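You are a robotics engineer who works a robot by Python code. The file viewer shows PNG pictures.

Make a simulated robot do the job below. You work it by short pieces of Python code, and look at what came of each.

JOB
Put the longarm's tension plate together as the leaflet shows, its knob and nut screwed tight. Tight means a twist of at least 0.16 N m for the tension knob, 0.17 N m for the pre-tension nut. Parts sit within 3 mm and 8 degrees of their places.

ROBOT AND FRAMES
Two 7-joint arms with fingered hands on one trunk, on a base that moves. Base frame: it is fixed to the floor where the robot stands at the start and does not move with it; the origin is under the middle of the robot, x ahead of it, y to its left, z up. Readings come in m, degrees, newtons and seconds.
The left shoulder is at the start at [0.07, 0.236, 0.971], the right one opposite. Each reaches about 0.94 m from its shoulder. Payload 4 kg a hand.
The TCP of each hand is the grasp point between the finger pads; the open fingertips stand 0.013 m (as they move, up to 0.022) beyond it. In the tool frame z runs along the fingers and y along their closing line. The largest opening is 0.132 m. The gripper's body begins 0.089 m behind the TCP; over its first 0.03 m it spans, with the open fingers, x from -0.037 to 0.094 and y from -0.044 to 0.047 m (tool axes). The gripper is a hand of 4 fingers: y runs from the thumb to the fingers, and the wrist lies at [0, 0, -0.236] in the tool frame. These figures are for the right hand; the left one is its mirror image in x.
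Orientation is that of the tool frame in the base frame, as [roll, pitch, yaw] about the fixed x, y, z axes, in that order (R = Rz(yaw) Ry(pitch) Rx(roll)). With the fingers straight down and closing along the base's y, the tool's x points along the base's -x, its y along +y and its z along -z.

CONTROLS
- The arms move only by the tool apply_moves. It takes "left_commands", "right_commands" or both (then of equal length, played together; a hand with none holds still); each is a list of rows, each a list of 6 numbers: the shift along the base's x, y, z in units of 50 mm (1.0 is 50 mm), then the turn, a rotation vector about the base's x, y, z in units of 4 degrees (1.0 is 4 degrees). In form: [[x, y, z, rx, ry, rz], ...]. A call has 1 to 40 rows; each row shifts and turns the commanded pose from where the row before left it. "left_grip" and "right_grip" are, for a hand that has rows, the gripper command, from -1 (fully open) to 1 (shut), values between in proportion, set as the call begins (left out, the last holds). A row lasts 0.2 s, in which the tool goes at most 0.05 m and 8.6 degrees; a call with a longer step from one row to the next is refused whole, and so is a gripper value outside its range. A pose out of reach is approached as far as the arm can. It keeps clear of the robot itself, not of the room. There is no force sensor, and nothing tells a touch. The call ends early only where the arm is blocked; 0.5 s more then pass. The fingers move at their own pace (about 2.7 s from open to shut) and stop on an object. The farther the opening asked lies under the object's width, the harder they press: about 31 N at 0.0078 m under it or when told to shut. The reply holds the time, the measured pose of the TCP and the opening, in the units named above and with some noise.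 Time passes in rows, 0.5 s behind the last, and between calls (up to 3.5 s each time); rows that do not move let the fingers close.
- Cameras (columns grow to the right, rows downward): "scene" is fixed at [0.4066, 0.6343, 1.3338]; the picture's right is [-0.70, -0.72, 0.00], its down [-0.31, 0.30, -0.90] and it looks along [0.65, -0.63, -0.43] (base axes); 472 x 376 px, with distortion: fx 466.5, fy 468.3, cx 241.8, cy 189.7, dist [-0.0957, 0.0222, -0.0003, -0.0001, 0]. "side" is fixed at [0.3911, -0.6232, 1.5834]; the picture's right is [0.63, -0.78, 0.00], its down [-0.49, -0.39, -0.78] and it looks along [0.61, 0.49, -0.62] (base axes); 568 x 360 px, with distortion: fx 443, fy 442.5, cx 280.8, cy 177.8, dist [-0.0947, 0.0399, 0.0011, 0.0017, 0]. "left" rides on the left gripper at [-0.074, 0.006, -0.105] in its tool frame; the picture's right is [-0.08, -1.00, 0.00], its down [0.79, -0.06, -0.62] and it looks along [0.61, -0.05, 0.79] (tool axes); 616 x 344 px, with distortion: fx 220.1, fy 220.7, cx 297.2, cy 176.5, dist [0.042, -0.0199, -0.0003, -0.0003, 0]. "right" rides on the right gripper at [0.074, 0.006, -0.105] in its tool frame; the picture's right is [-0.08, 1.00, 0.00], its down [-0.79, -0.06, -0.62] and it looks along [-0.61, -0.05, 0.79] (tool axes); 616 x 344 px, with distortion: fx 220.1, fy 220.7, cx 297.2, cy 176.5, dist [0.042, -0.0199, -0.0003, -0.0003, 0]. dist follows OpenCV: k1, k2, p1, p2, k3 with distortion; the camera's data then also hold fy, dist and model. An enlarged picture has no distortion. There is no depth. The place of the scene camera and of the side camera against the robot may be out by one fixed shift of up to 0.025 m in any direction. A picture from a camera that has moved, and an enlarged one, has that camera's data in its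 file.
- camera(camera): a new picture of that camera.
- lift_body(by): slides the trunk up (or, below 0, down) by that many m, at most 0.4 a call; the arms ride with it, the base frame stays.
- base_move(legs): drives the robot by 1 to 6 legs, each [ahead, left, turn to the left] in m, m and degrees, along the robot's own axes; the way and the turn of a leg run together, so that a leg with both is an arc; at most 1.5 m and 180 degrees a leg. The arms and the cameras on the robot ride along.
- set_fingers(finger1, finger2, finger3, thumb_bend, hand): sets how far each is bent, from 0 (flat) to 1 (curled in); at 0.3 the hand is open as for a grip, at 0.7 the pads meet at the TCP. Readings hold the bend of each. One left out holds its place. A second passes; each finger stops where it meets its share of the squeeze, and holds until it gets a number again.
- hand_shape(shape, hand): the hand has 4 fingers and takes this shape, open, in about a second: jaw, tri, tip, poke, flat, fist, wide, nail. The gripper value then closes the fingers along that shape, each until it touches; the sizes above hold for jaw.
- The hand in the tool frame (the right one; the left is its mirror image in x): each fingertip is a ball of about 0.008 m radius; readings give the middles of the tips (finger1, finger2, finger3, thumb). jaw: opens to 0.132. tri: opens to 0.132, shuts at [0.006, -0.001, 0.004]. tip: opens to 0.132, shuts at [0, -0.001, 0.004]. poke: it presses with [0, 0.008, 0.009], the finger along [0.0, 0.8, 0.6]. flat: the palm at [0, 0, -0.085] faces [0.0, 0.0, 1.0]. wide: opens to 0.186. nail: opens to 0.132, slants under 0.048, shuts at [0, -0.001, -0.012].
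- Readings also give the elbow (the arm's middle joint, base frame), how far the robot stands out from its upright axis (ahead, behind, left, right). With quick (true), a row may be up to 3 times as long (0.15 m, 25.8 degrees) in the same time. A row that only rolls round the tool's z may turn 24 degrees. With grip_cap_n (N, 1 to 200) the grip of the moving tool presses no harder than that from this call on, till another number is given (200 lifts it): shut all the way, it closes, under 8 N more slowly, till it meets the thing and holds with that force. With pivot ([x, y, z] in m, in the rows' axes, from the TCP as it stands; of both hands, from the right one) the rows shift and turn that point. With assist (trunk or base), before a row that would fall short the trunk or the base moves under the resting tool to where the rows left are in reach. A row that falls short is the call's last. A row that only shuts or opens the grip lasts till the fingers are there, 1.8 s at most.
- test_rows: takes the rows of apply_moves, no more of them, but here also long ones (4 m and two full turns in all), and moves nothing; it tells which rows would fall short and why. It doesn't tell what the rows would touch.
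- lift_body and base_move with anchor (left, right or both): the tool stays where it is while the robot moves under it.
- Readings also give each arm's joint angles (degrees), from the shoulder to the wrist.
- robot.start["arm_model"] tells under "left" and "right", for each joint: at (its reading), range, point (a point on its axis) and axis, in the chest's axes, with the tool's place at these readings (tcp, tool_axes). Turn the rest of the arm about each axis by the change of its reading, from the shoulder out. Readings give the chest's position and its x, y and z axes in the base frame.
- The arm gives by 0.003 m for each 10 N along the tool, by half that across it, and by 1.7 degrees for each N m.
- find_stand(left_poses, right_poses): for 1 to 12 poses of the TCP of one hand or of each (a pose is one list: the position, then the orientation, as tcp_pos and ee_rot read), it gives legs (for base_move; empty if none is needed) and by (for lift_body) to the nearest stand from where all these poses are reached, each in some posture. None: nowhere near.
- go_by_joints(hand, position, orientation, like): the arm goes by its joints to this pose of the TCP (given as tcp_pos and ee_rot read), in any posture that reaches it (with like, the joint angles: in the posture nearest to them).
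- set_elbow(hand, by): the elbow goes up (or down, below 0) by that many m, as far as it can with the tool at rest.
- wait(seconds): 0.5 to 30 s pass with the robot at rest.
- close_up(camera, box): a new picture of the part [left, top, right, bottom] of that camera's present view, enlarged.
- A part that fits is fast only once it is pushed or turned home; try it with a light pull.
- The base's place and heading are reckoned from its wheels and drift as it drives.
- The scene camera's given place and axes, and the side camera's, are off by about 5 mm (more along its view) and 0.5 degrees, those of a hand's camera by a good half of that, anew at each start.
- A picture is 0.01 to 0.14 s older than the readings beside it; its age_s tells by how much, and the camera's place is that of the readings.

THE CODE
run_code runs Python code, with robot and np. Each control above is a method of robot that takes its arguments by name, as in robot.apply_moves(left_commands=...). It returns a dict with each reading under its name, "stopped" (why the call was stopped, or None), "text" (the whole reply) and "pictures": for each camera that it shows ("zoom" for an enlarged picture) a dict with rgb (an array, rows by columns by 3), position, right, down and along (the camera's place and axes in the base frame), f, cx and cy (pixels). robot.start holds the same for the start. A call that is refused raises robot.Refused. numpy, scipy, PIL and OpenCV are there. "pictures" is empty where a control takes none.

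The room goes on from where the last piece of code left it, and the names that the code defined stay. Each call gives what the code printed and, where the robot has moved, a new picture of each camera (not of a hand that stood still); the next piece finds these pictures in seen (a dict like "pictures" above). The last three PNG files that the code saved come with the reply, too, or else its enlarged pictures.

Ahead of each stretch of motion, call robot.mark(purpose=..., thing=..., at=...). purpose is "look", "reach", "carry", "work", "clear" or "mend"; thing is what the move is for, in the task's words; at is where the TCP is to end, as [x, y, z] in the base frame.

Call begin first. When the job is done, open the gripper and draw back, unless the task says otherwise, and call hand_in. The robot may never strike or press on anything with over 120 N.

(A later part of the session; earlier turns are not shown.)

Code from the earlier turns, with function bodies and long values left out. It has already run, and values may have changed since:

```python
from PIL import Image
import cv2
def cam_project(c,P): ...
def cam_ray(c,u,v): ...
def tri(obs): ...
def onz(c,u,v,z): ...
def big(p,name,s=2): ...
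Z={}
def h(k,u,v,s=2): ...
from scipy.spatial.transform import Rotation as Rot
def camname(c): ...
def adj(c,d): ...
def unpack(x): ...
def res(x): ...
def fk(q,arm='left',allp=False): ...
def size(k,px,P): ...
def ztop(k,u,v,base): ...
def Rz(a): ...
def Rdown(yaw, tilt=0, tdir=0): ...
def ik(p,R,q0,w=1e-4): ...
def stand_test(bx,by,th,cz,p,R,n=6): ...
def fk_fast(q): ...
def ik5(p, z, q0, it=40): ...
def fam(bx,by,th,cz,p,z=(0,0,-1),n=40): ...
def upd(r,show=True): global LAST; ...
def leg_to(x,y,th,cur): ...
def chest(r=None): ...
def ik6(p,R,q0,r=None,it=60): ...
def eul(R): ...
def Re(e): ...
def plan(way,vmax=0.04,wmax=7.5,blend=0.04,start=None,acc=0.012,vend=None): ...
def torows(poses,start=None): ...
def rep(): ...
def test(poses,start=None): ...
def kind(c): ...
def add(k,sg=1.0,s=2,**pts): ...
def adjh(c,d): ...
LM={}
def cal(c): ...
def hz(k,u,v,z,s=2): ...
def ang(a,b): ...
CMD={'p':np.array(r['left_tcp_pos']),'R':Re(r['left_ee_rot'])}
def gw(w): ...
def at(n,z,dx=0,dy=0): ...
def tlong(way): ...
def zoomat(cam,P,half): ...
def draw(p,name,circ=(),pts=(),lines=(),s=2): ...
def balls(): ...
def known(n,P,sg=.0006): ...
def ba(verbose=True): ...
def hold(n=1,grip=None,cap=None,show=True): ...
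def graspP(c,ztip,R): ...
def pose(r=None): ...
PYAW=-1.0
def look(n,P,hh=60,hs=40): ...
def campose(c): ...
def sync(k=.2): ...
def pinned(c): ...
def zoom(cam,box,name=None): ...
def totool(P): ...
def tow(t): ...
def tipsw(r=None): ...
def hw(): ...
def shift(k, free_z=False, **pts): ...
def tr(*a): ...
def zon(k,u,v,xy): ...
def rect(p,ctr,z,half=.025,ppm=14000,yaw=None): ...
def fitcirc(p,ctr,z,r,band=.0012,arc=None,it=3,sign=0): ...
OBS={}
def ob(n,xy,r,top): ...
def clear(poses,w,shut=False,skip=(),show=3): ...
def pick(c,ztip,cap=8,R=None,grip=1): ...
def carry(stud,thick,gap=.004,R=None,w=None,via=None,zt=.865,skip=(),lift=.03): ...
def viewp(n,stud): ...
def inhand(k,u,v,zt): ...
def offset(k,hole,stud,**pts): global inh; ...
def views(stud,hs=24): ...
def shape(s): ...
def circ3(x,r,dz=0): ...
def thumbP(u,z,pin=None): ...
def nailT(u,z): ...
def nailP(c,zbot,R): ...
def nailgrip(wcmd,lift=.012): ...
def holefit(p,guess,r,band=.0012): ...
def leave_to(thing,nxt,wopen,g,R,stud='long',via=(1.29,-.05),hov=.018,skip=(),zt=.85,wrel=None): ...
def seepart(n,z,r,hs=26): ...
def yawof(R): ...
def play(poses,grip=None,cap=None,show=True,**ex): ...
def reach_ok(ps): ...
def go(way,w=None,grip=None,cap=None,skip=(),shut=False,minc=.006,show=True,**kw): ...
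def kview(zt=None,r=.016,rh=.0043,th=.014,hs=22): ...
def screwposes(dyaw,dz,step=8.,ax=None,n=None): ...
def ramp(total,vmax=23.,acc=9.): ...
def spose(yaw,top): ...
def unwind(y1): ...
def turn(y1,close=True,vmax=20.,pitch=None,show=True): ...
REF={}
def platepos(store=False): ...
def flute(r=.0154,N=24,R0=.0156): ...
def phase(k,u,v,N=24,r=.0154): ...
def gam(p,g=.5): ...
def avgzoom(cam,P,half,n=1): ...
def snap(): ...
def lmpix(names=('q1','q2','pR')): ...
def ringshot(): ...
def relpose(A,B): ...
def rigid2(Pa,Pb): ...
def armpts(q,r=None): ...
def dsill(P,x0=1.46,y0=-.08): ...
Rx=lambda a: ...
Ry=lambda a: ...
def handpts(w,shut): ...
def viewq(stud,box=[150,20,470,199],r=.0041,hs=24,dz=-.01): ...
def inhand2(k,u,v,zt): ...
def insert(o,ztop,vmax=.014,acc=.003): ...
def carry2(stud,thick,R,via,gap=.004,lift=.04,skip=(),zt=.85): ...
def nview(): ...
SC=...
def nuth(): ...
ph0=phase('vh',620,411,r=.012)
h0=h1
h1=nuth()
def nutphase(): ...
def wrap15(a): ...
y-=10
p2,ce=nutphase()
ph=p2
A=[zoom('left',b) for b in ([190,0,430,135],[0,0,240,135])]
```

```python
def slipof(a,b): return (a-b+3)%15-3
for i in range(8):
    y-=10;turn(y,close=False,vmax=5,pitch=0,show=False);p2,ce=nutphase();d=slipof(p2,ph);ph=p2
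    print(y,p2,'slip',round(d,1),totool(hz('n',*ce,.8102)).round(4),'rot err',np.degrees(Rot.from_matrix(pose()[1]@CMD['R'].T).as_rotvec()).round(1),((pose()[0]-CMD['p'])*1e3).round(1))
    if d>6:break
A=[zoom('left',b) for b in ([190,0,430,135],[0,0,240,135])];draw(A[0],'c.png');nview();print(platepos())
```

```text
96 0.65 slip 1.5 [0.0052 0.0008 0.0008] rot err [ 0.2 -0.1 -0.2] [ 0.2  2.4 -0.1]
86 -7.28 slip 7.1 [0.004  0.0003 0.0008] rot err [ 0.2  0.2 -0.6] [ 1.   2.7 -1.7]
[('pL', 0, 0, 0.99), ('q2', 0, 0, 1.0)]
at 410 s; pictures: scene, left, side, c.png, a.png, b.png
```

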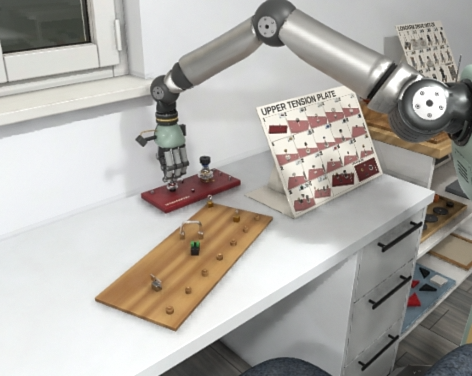

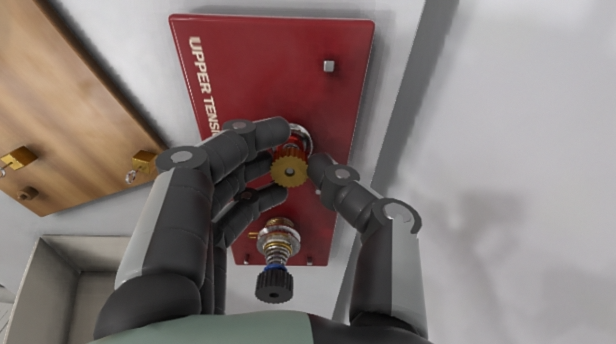

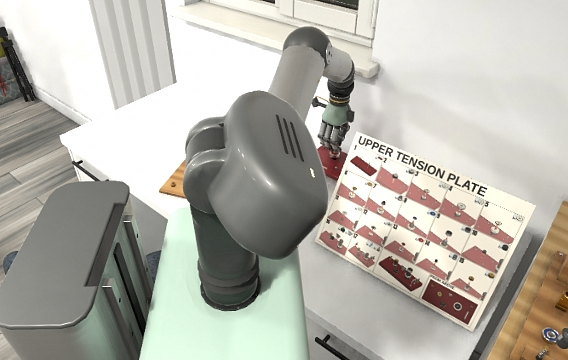

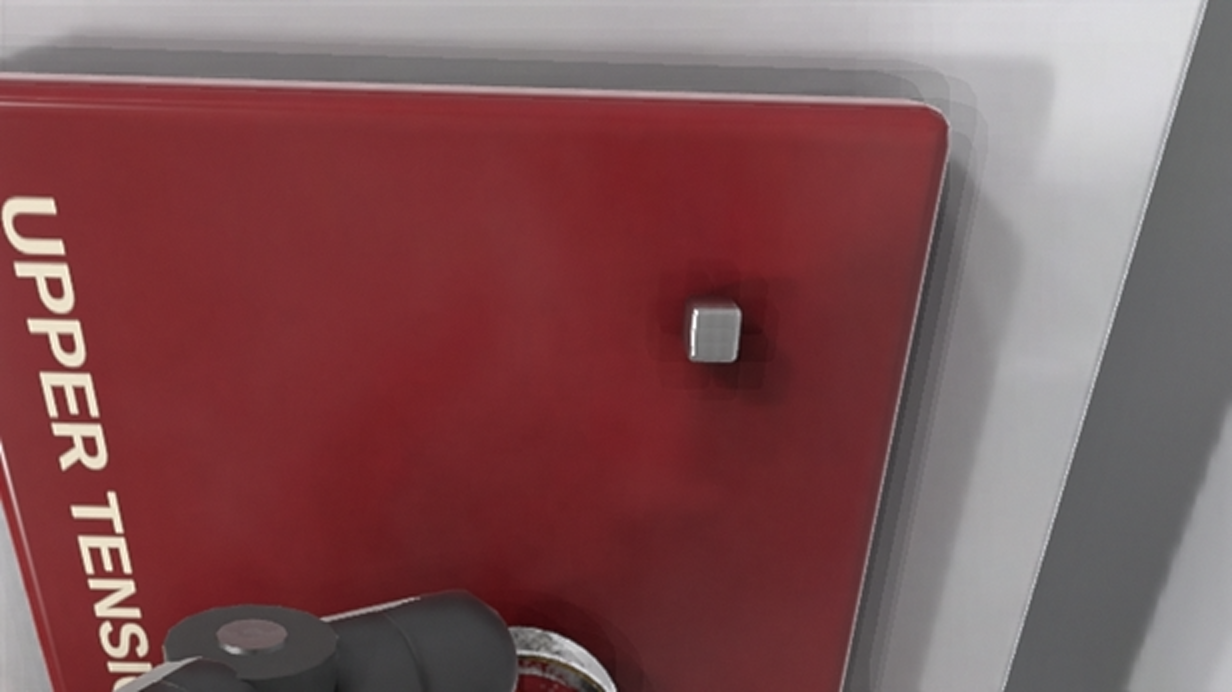

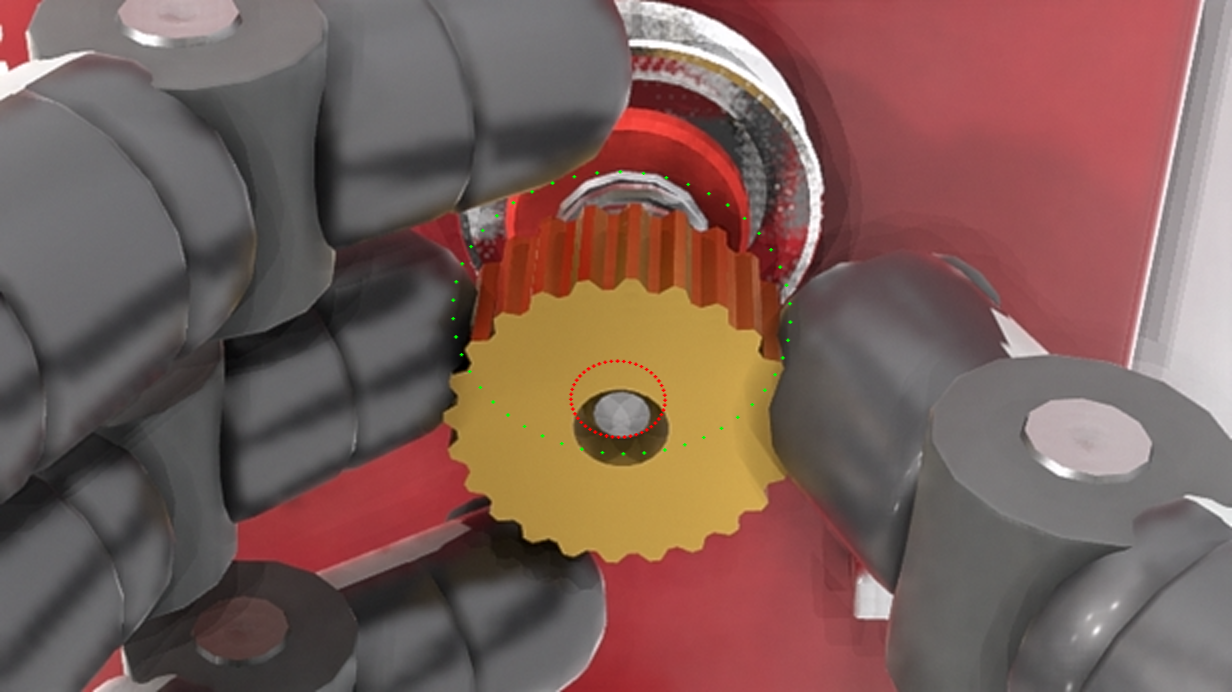

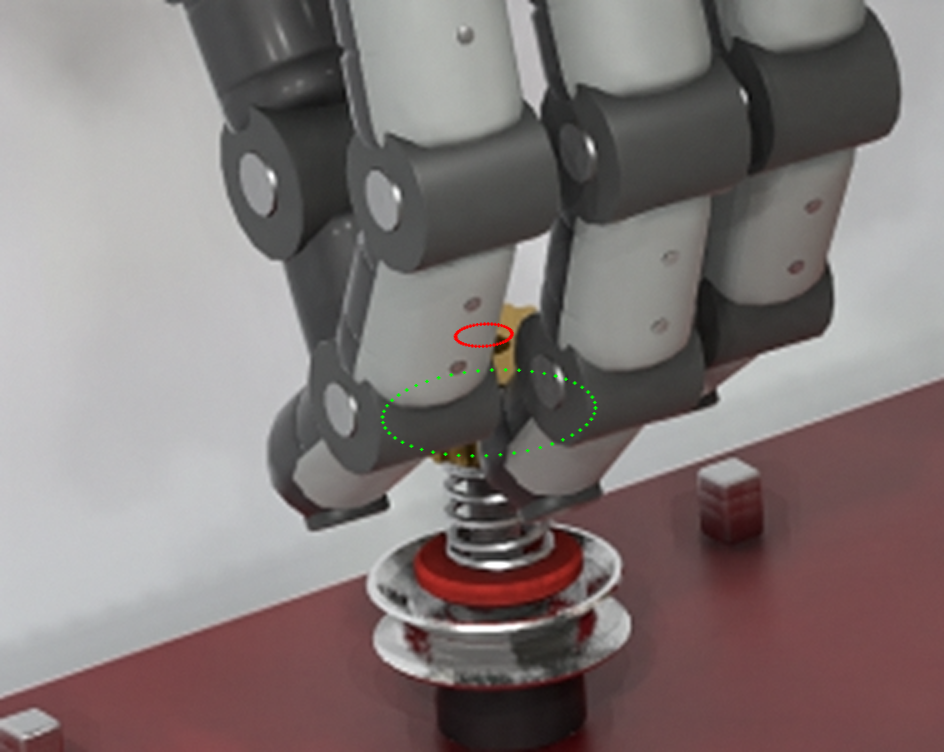

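```python
SC['ax']=SC['ax']+np.array([0,-.0018]);SC['wc']=0.0;SC['top']+=.0003
play([spose(y,SC['top'])]*2,grip=1,cap=31);ph,ce=nutphase();print(ph,totool(hz('n',*ce,.8102)).round(4))
for i in range(4):
    y-=10;turn(y,close=False,vmax=5,pitch=0,show=False);p2,ce=nutphase();d=slipof(p2,ph);ph=p2
    print(y,p2,'slip',round(d,1),totool(hz('n',*ce,.8102)).round(4),'rot err',np.degrees(Rot.from_matrix(pose()[1]@CMD['R'].T).as_rotvec()).round(1),((pose()[0]-CMD['p'])*1e3).round(1))
    if d>7:break
rep();A=[zoom('left',b) for b in ([150,0,390,135],[0,0,240,135])];draw(A[0],'c.png');nview();print(platepos())
```

```text
t 411.1 tcp [ 1.4036 -0.0314  0.8085] err mm [ 1.4  4.  -2.8] rot err [ 0.   0.1 -0.6] w 0.0122 q [-31.0, 127.0, -47.0, 66.0, -9.0, 54.0, -30.0] elbow [ 1.1  -0.12  1.23] chest z 1.0803
  tips [[-0.0227, -0.0005, -0.0012], [-0.0005, 0.0227, 0.0061], [0.0234, -0.0025, -0.0013], [0.0001, -0.0128, 0.0021]]
-5.6 [0.0034 0.0046 0.0011]
76 -2.38 slip 3.2 [0.0033 0.0045 0.0011] rot err [ 0.3  0.4 -0.3] [ 2.6  1.9 -0.9]
66 -0.42 slip 2.0 [0.0026 0.0045 0.0011] rot err [-0.1  0.2 -0.4] [ 1.3 -0.1 -0.9]
56 0.68 slip 1.1 [0.003  0.0046 0.0011] rot err [ 0.1  0.  -0.5] [ 1.   0.5 -1. ]
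Traceback (most recent call last):
  File "code182", line 4, in <module>
    y-=10;turn(y,close=False,vmax=5,pitch=0,show=False);p2,ce=nutphase();d=slipof(p2,ph);ph=p2
                                                              ~~~~~~~~^^
  File "code179", line 6, in nutphase
    n,lab,st,ce=cv2.connectedComponentsWithStats(m);js=[j for j in range(1,n) if 6000<st[j,4]<16000];j=min(js,key=lambda j:np.hypot(*(ce[j]-[u,v])))
                                                                                                       ~~~^^^^^^^^^^^^^^^^^^^^^^^^^^^^^^^^^^^^^^^^^^
ValueError: min() iterable argument is empty
at 414 s; pictures: scene, left, side, 1031_zoom.png, 1035_zoom.png, 1039_zoom.png
```

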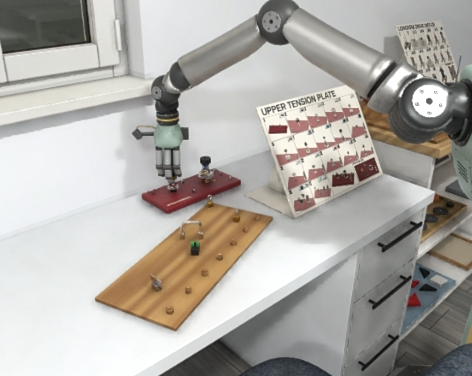

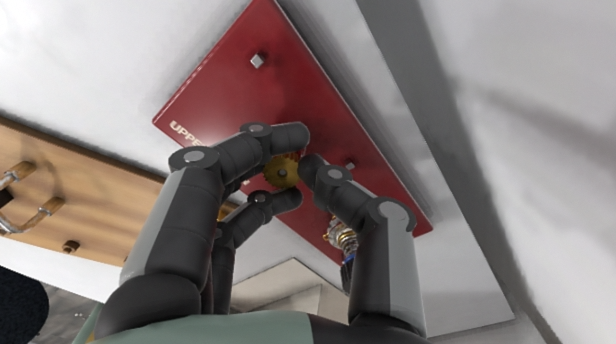

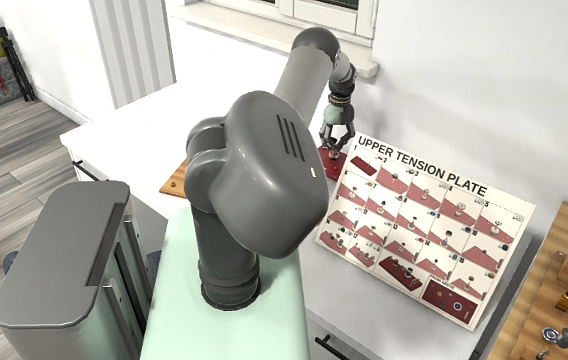

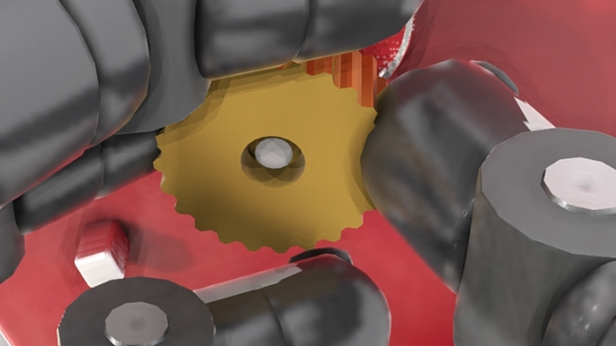

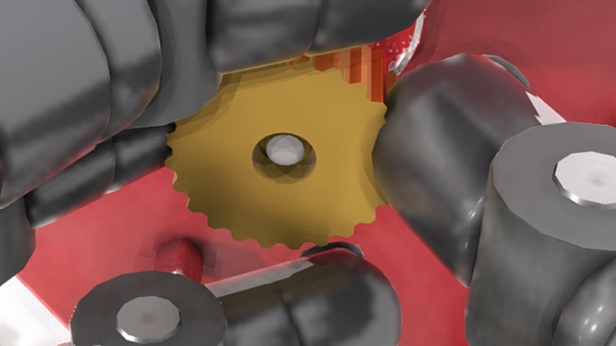

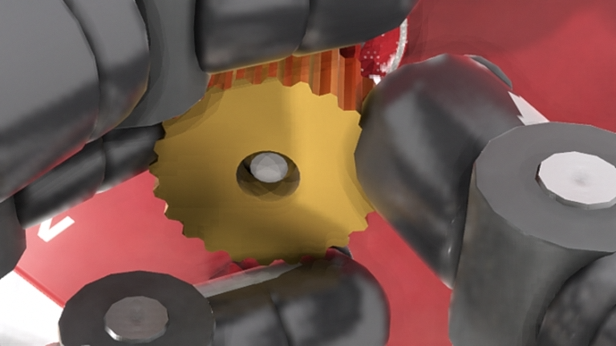

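```python
rep();print(y,SC['yaw'])
bx=([140,0,380,135],[20,60,260,195],[290,130,530,265])
A=[zoom('left',b) for b in bx]
hold(2,grip=gw(.036),cap=12)
B=[zoom('left',b) for b in bx]
Image.fromarray(np.vstack([np.hstack([p['rgb'] for p in A]),np.hstack([p['rgb'] for p in B])])).save('c.png')
def give(a,b,z,pts):
    ga,gb=[cv2.cvtColor(p['rgb'],cv2.COLOR_RGB2GRAY) for p in (a,b)];P=np.float32(pts).reshape(-1,1,2)
    q,st,er=cv2.calcOpticalFlowPyrLK(ga,gb,P,None,winSize=(27,27),maxLevel=3)
    Pa=np.array([onz(cal(a),u,v,z)[:2] for u,v in P[:,0]]);Pb=np.array([onz(cal(b),u,v,z)[:2] for u,v in q[:,0]]);return Pa,Pb,er[:,0]
Z['g']=zoomat('side',at('short',.797),14);draw(gam(Z['g'],.8),'a.png',[(at('short',.8099),.0125,'h',(255,0,0))])
Z['g2']=zoomat('scene',at('short',.797),14);draw(gam(Z['g2'],.8),'b.png')
```

```text
t 414.5 tcp [ 1.4049 -0.035   0.8092] err mm [ 2.5  1.  -2.1] rot err [ 0.2 -0.1 -0.6] w 0.012 q [-36.0, 129.0, -52.0, 66.0, 7.0, 54.0, -58.0] elbow [ 1.11 -0.14  1.23] chest z 1.0786
  tips [[-0.0227, -0.0005, -0.0012], [-0.0005, 0.0227, 0.0061], [0.0234, -0.0025, -0.0013], [0.0001, -0.0128, 0.0021]]
46 46
t 416.2 tcp [ 1.4002 -0.0357  0.8092] err mm [-2.2  0.3 -2.1] rot err [ 0.1  0.1 -0.3] w 0.0354 q [-36.0, 129.0, -52.0, 67.0, 7.0, 54.0, -57.0] elbow [ 1.11 -0.14  1.23] chest z 1.0802
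  tips [[-0.0229, 0.0256, 0.0047], [0.0001, 0.0261, 0.0055], [0.0237, 0.025, 0.0049], [0.0005, -0.028, 0.004]]
at 416 s; pictures: scene, left, side, c.png, a.png, b.png
```

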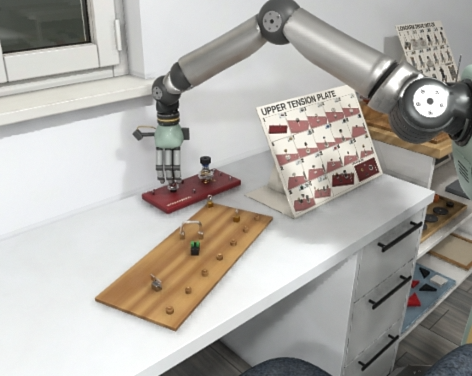

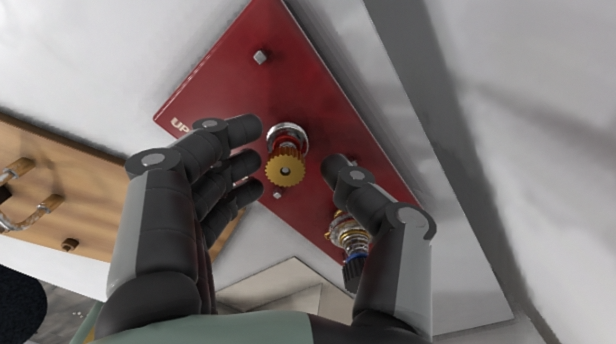

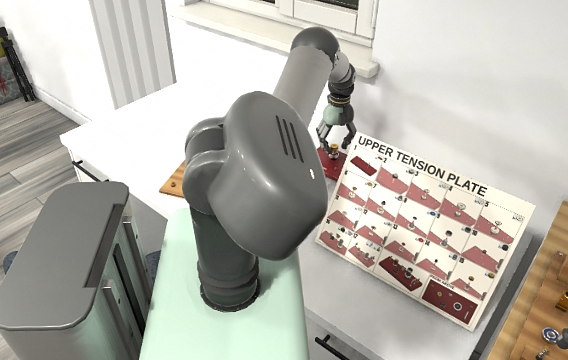

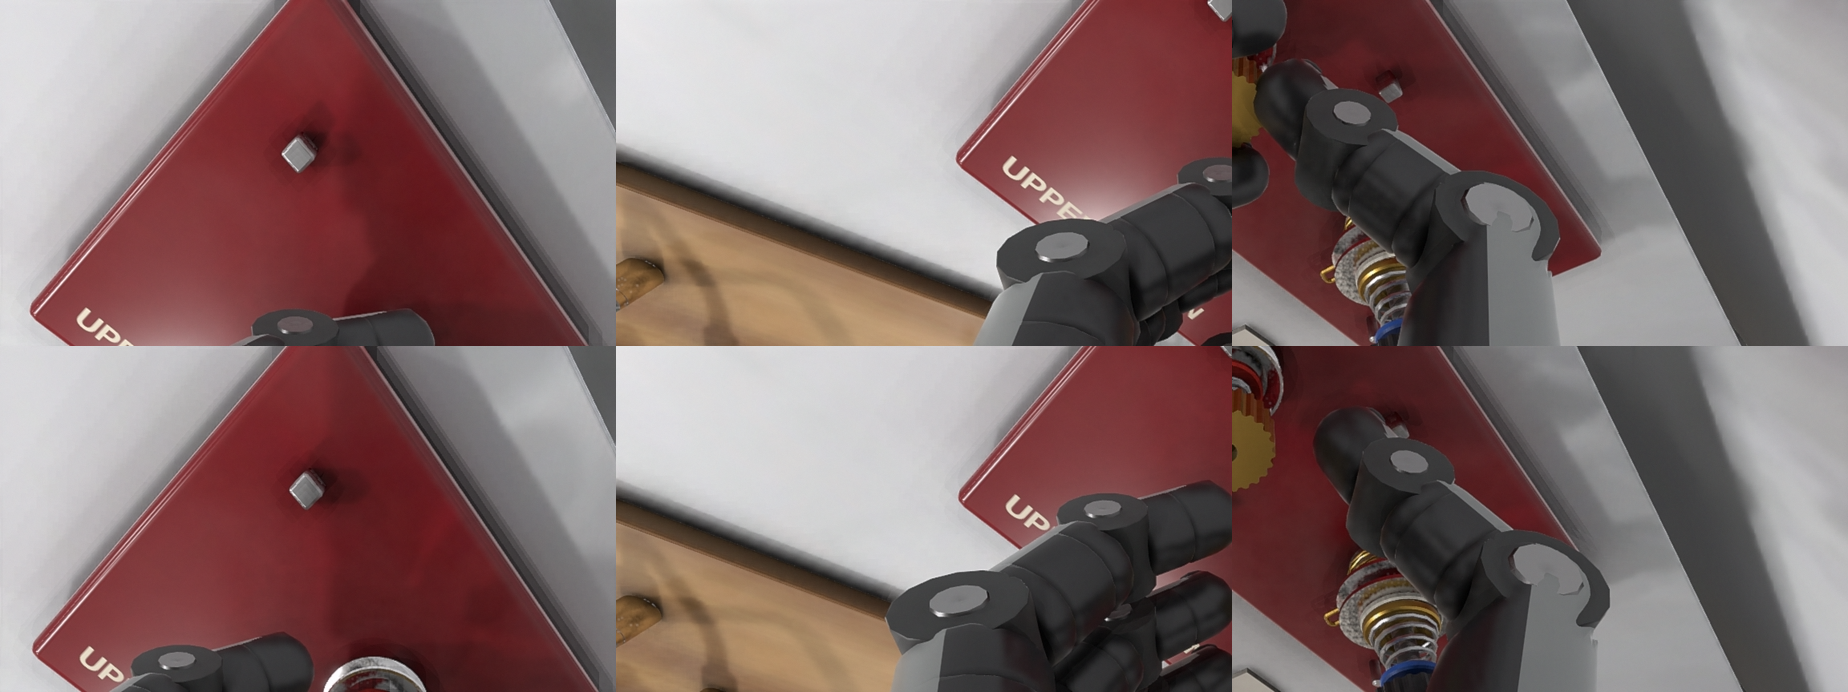

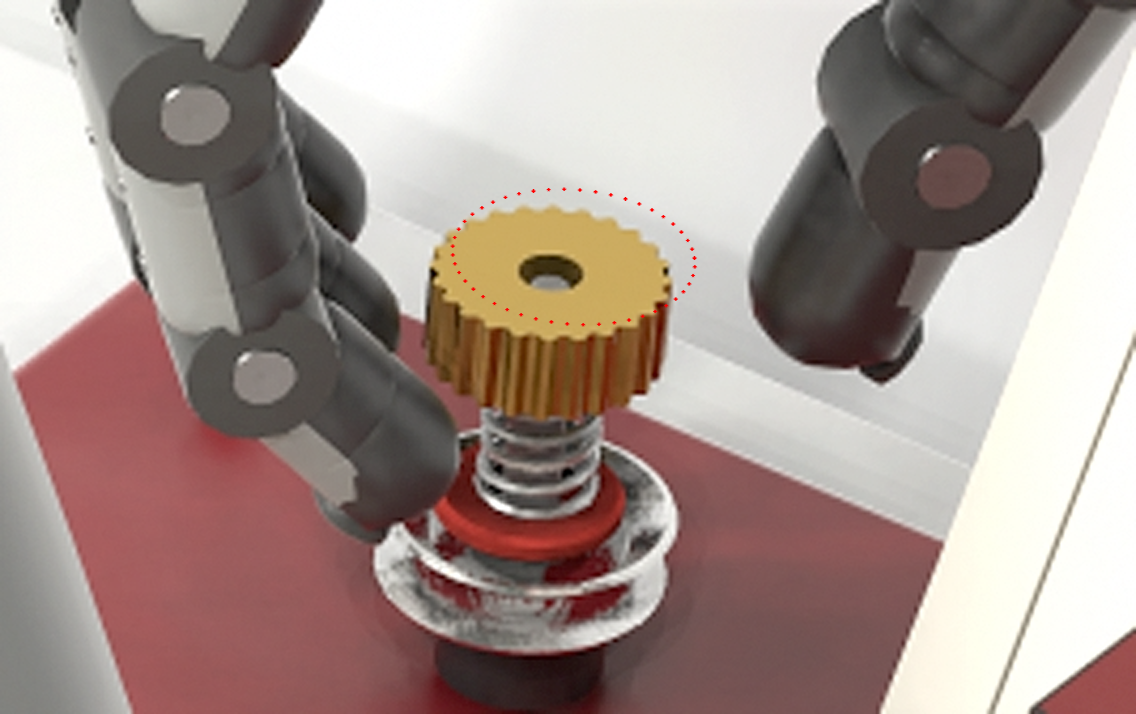

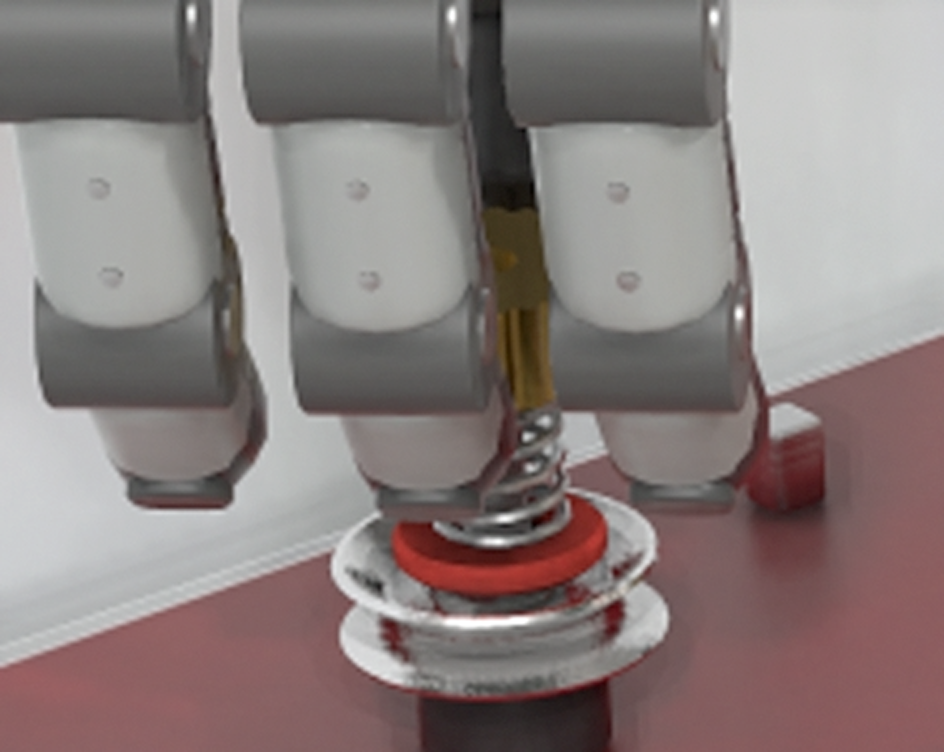

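```python
print(platepos())
Z['a']=zoom('scene',[135,140,250,232]);draw(Z['a'],'a.png',pts=[LM[k] for k in ('q1','q2','pR','pM','pF','pL')])
Z['b']=zoom('left',[140,0,460,200]);draw(Z['b'],'b.png',[(hw(),.0033,'h',(255,0,0))],pts=[LM[k] for k in ('q1','q2','pR','pM','pF','pL')])
Pa,Pb,er=give(A[0],B[0],.765,[(299,153),(32,312),(88,320)]);print(rigid2(Pa,Pb),(Pb-Pa)*1e3,er)
Pa2,Pb2,er=give(A[2],B[2],.772,[(96,275),(112,272)]);print((Pb2-Pa2)*1e3,er,rigid2(np.r_[Pa,Pa2],np.r_[Pb,Pb2]))
```

```text
[('pL', 5, 4, 0.98), ('q2', 2, 1, 0.99)]
-0.17884777327889245 [[3.01711742 0.40699044]
 [2.70171918 0.77100551]
 [2.74096799 0.69942486]] [16.819702  6.717207  5.644076]
[[2.5943838  0.60907301]
 [2.55922294 0.46410583]] [11.226681 17.098722] -0.08925625528106912
at 416 s; pictures: a.png, b.png
```

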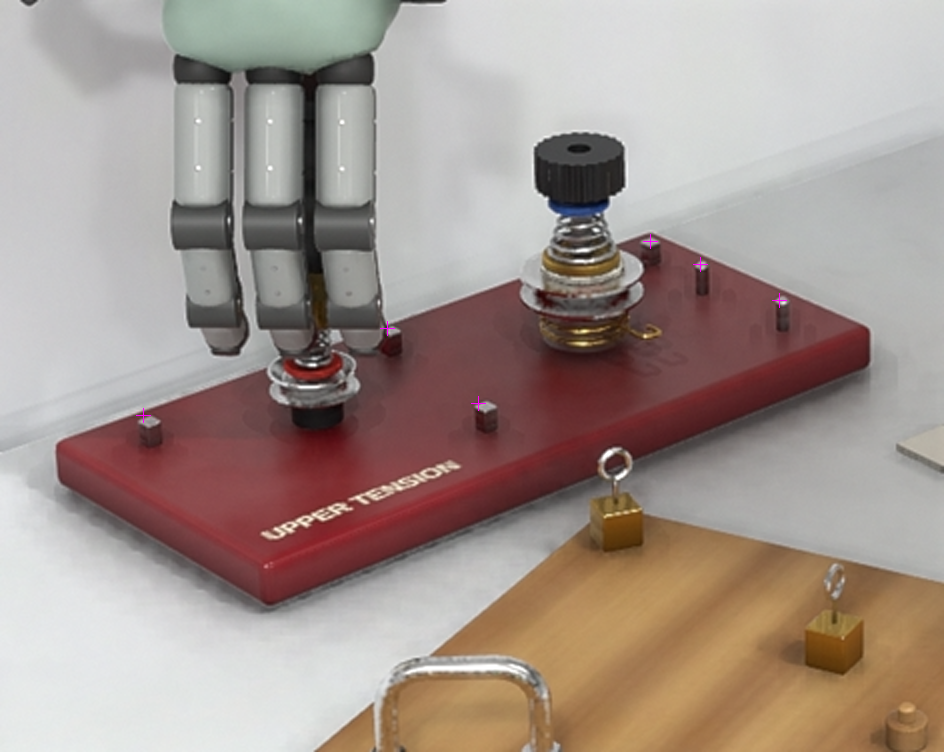

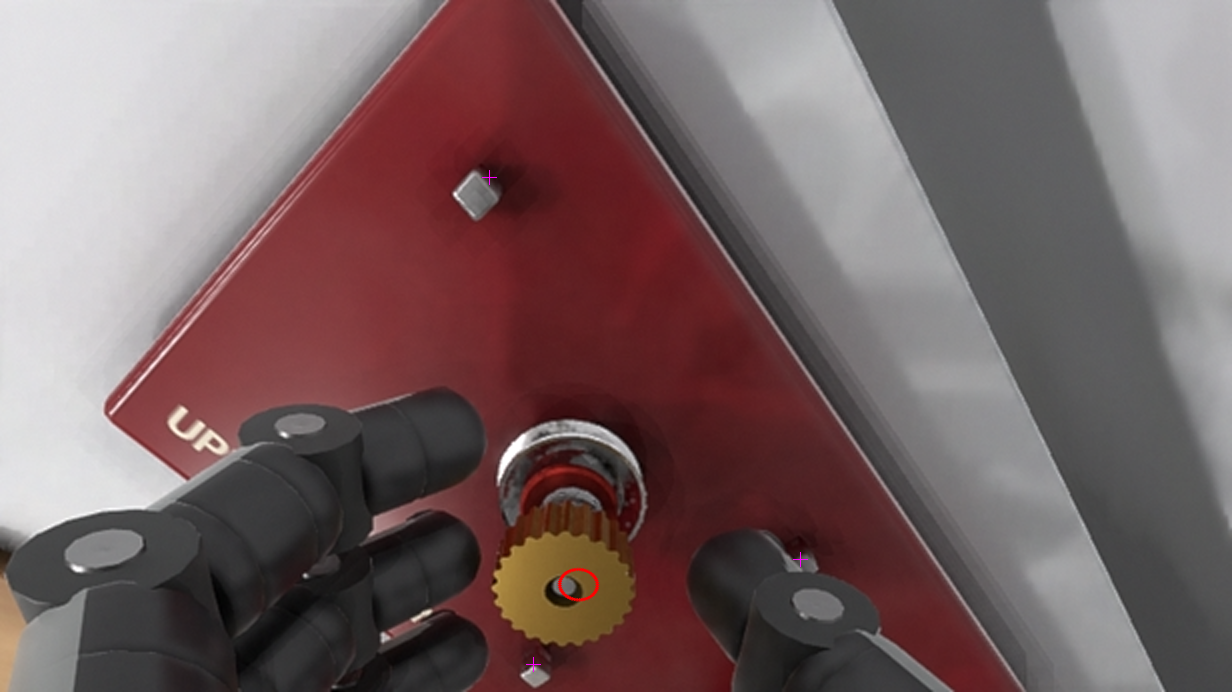

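```python
def plateshift():
    old=[];new=[]
    for n in ('pL','q2'):
        c=cal(robot.camera(camera='scene')['pictures']['scene']);u,v=np.round(cam_project(c,LM0[n])[0]).astype(int)
        acc=[]
        for k in range(3):
            p=zoom('scene',[int(u-39),int(v-31),int(u+39),int(v+31)]);g=cv2.cvtColor(p['rgb'],cv2.COLOR_RGB2GRAY).astype(np.float32);H,W=g.shape
            m=cv2.matchTemplate(g,REF[n],cv2.TM_CCOEFF_NORMED);y,x=np.unravel_index(m.argmax(),m.shape)
            dx=.5*(m[y,x-1]-m[y,x+1])/(m[y,x-1]-2*m[y,x]+m[y,x+1]);dy=.5*(m[y-1,x]-m[y+1,x])/(m[y-1,x]-2*m[y,x]+m[y+1,x])
            acc.append([x+dx-(W//2-18),y+dy-(H//2-18)])
        d=np.mean(acc,0);uv=cam_project(cal(p),LM0[n])[0];old.append(LM0[n][:2]);new.append(onz(cal(p),*(uv+d),LM0[n][2])[:2])
    old,new=np.array(old),np.array(new);a=rigid2(old,new);t=new.mean(0)-Rz(a)[:2,:2]@old.mean(0)
    print('moved mm',((new-old)*1e3).round(2).tolist(),'angle',round(a,2));return a,t
PL=('long','short','pL','pM','pF','pR','q1','q2','longB','shortB')
LM0={k:LM[k].copy() for k in PL}
def setplate(a,t):
    global PYAW
    for k in PL:LM[k]=np.r_[Rz(a)[:2,:2]@LM0[k][:2]+t,LM0[k][2]]
    for k,m in dict(long='long',short='short',pL='pL',pM='pM',pF='pF',pR='pR',q1='q1',q2='q2',Lstack='long',Lstack2='long',Sstack='short',Sstack2='short').items():
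        if k in OBS:OBS[k]=(LM[m][:2].copy(),)+tuple(OBS[k][1:])
    PYAW=-1.0+a
a,t=plateshift();setplate(a,t);print(LM['short'],LM0['short'])
print(hz('b',563,590,.8099),hz('b',476,195,.7697),LM['pL'])
draw(gam(Z['g'],.8),'a.png',[(at('short',.8099),.0125,'h',(255,0,0))])
```

```text
moved mm [[-5.4, 0.87], [-1.4, -0.35]] angle 1.03
[ 1.39698037 -0.0331247   0.8081976 ] [ 1.40142093 -0.03367609  0.8081976 ]
[ 1.39765906 -0.03614722  0.8099    ] [1.42171918 0.01708299 0.7697    ] [1.42008796 0.01859825 0.76966441]
at 416 s; pictures: a.png
```

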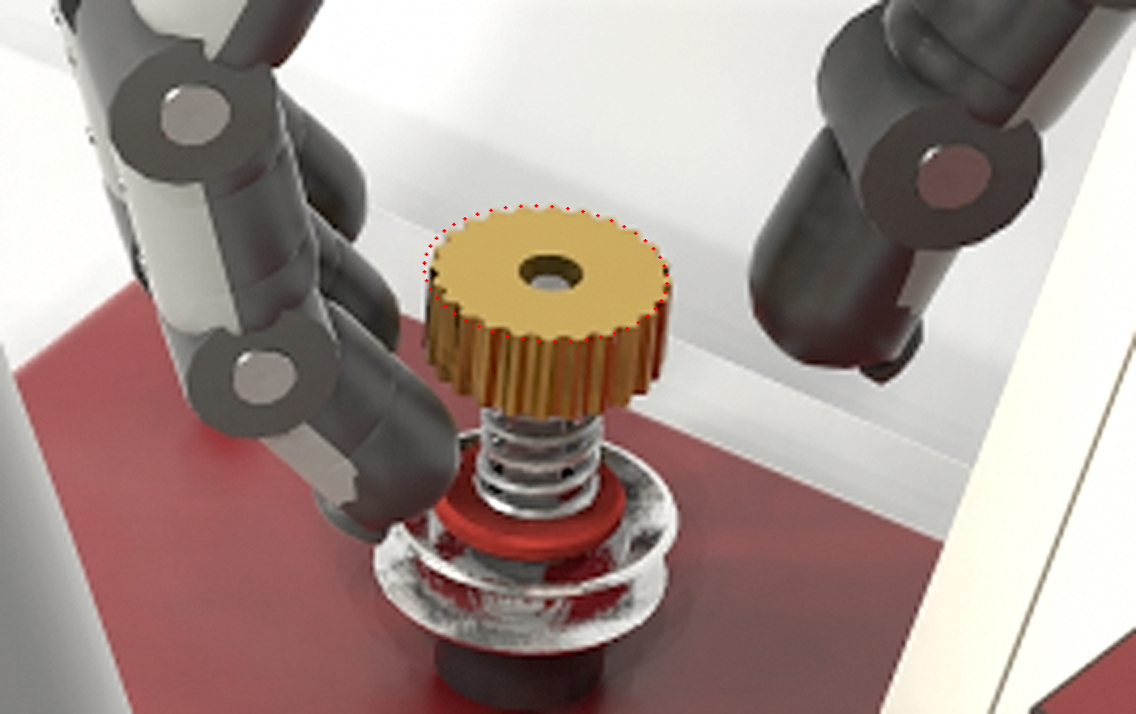

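```python
import inspect
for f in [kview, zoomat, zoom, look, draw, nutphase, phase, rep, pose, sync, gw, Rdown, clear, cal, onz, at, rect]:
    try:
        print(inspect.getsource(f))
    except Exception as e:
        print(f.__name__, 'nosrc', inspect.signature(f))
from PIL import Image
for c in ('scene','side','left'):
    p=robot.camera(camera=c)['pictures'][c]
    Image.fromarray(p['rgb']).resize((p['rgb'].shape[1]*2,p['rgb'].shape[0]*2),Image.LANCZOS).save(f'v_{c}.png')
```

```text
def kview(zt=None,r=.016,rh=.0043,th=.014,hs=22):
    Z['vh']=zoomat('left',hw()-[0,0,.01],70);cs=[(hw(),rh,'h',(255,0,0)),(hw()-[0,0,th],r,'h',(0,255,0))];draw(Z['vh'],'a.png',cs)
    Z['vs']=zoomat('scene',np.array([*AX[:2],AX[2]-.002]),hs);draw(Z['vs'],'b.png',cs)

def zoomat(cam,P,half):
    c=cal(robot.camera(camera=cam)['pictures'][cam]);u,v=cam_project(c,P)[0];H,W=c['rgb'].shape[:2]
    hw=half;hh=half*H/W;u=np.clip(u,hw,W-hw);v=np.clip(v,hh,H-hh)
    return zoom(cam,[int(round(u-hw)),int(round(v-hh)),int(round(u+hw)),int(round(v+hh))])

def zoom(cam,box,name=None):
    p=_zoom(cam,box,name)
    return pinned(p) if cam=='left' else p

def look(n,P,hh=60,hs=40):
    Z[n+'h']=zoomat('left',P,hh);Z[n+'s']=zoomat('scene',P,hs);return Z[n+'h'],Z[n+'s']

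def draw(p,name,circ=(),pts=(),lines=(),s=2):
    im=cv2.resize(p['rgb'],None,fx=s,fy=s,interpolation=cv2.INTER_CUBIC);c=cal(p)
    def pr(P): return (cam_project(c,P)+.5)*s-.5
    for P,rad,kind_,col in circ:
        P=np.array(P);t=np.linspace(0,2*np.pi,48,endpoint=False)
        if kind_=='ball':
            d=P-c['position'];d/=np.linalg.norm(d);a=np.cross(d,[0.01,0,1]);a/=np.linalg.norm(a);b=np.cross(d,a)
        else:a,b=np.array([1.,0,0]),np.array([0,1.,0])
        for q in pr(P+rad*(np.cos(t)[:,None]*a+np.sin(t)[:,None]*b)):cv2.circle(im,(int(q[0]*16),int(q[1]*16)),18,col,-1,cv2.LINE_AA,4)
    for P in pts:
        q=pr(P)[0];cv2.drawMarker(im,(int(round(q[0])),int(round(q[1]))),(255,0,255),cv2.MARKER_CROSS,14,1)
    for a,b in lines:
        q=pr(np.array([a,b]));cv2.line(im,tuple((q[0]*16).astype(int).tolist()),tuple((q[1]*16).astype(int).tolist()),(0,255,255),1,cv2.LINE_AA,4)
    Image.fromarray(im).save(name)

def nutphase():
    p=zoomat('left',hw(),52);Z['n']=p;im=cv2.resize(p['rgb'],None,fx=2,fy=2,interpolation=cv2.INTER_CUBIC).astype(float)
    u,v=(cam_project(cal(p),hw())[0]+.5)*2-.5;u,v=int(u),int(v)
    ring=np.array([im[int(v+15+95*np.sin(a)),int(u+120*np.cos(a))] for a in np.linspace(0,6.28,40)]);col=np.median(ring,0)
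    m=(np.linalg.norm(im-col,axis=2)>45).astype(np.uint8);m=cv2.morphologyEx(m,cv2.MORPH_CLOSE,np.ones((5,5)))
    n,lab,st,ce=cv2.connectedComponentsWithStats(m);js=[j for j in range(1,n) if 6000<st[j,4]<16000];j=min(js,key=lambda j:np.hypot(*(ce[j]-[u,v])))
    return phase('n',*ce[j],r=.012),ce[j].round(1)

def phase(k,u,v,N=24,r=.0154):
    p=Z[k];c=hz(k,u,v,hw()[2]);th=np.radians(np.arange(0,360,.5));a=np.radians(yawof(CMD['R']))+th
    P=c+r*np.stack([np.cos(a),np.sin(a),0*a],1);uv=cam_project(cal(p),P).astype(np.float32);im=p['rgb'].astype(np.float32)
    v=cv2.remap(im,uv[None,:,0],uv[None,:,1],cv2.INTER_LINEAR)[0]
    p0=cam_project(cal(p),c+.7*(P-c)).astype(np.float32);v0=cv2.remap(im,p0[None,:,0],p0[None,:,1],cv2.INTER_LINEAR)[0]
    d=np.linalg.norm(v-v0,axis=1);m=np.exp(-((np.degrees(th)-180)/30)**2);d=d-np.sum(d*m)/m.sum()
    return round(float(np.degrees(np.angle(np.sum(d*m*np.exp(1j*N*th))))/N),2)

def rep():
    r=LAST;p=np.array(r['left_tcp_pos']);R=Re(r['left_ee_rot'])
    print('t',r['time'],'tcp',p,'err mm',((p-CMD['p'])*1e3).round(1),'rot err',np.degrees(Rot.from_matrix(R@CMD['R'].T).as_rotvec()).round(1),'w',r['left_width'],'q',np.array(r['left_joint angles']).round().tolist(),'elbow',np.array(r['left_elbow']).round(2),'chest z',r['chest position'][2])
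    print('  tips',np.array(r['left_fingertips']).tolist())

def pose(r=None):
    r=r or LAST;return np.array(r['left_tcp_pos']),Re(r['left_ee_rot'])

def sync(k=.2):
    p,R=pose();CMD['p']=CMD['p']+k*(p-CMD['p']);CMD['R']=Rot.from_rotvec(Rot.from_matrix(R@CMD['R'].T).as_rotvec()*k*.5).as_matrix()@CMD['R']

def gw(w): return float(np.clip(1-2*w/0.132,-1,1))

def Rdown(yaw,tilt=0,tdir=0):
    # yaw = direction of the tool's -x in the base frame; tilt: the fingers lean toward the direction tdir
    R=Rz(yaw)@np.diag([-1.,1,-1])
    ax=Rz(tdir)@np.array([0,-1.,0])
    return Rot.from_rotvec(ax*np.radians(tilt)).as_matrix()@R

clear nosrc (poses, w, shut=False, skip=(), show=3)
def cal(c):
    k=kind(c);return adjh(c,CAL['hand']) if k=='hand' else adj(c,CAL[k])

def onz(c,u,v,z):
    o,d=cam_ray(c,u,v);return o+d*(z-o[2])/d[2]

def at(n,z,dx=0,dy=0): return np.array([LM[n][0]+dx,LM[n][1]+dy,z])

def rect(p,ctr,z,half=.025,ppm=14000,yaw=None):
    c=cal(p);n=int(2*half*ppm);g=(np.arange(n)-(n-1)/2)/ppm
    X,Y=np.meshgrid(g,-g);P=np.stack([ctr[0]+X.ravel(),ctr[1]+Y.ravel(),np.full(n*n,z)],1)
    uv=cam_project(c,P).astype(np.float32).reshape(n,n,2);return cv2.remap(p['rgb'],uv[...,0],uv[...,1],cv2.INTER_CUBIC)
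at 416 s; pictures: v_scene.png, v_side.png, v_left.png
```

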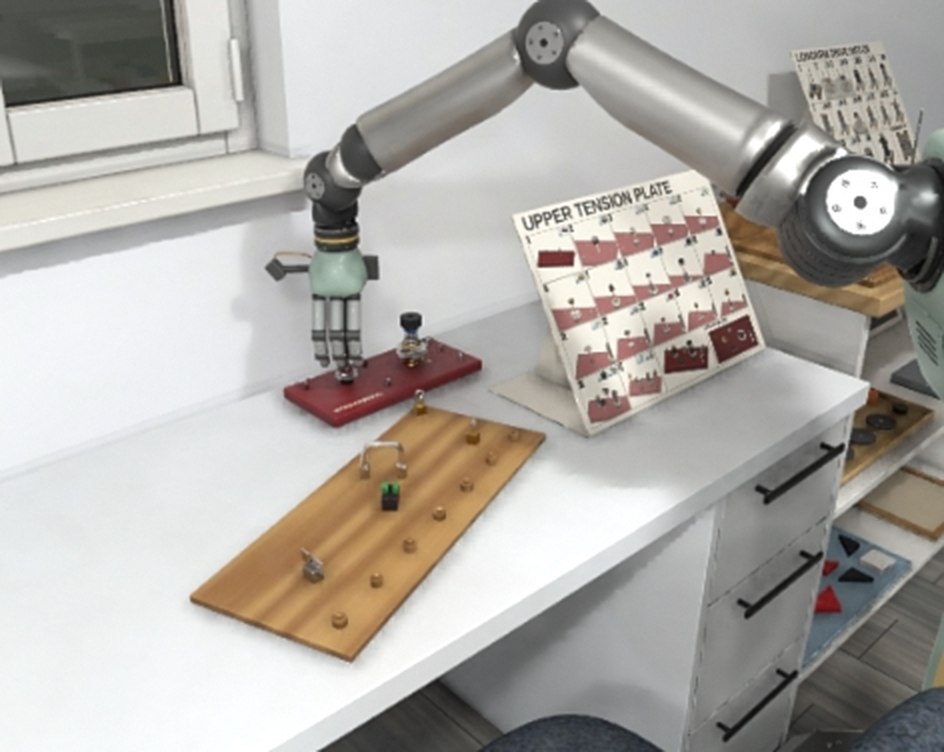

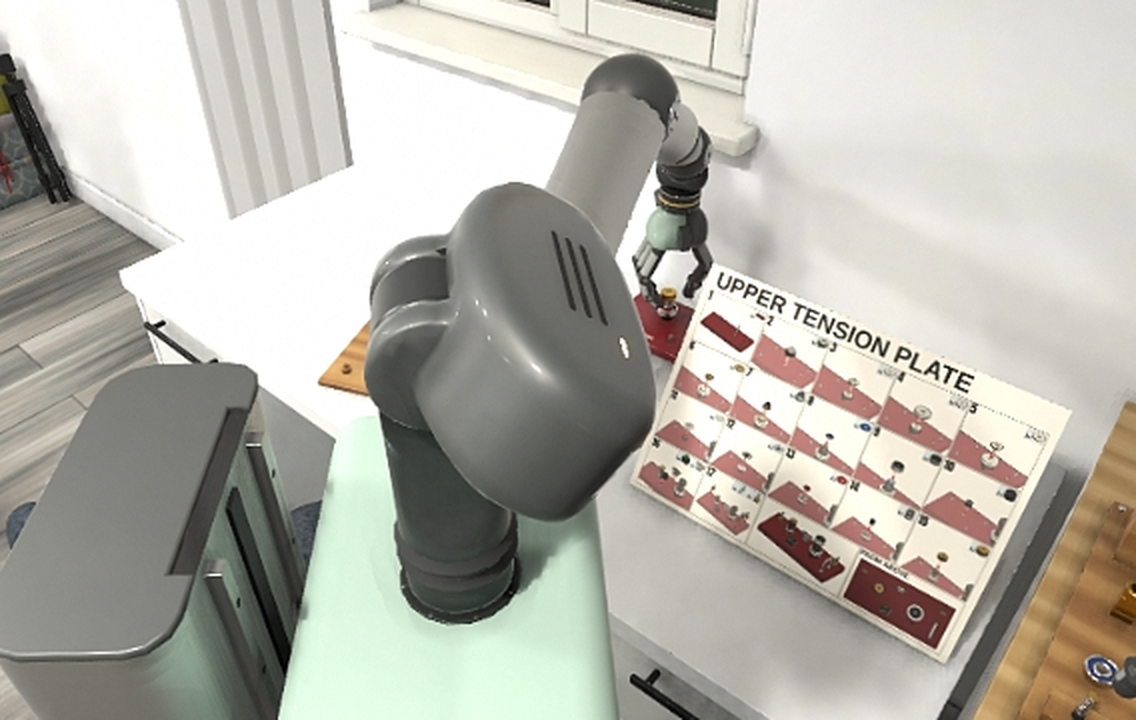

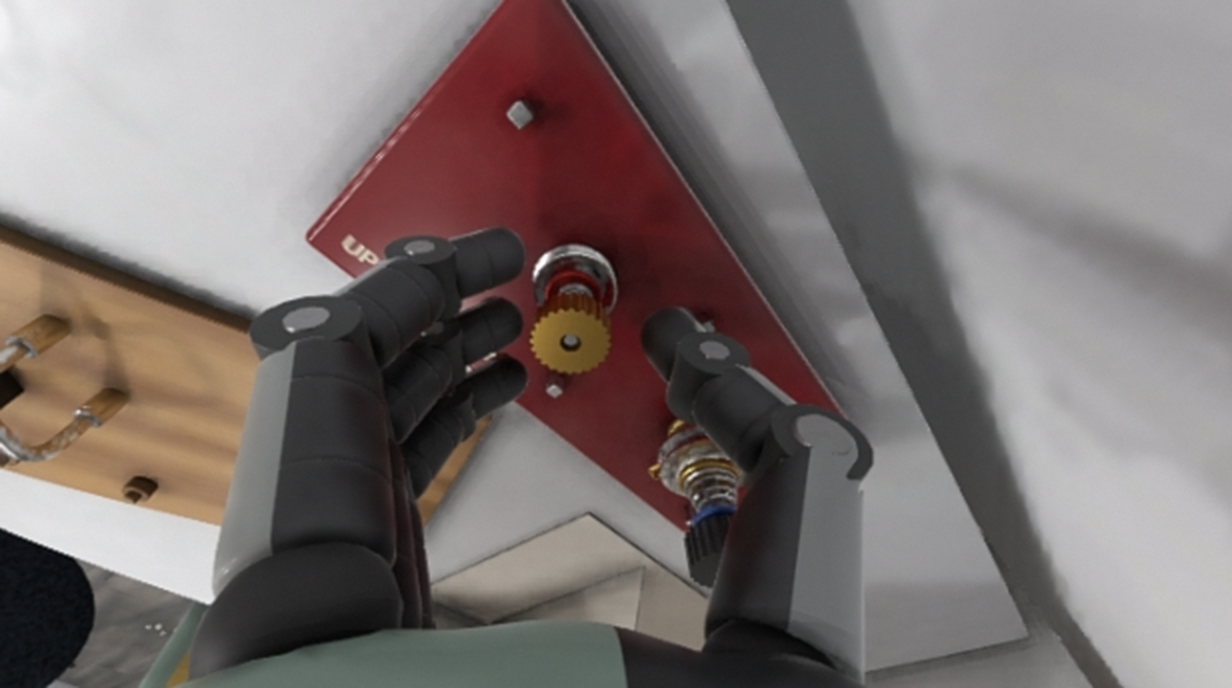

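```python
def sv(p,name,s=2):
    Image.fromarray(cv2.resize(p['rgb'],None,fx=s,fy=s,interpolation=cv2.INTER_CUBIC)).save(name)
p=zoomat('side',LM['short']-[0,0,.015],30);Z['sd']=p
draw(p,'a.png',[(at('short',z),.0125,'h',c) for z,c in ((.8099,(255,0,0)),(.797,(0,255,0)))])
p=zoomat('left',at('short',.80),45);sv(p,'b.png')
p=zoom('side',[365,240,480,335]);sv(p,'c.png')
```

```text
at 416 s; pictures: a.png, b.png, c.png
```

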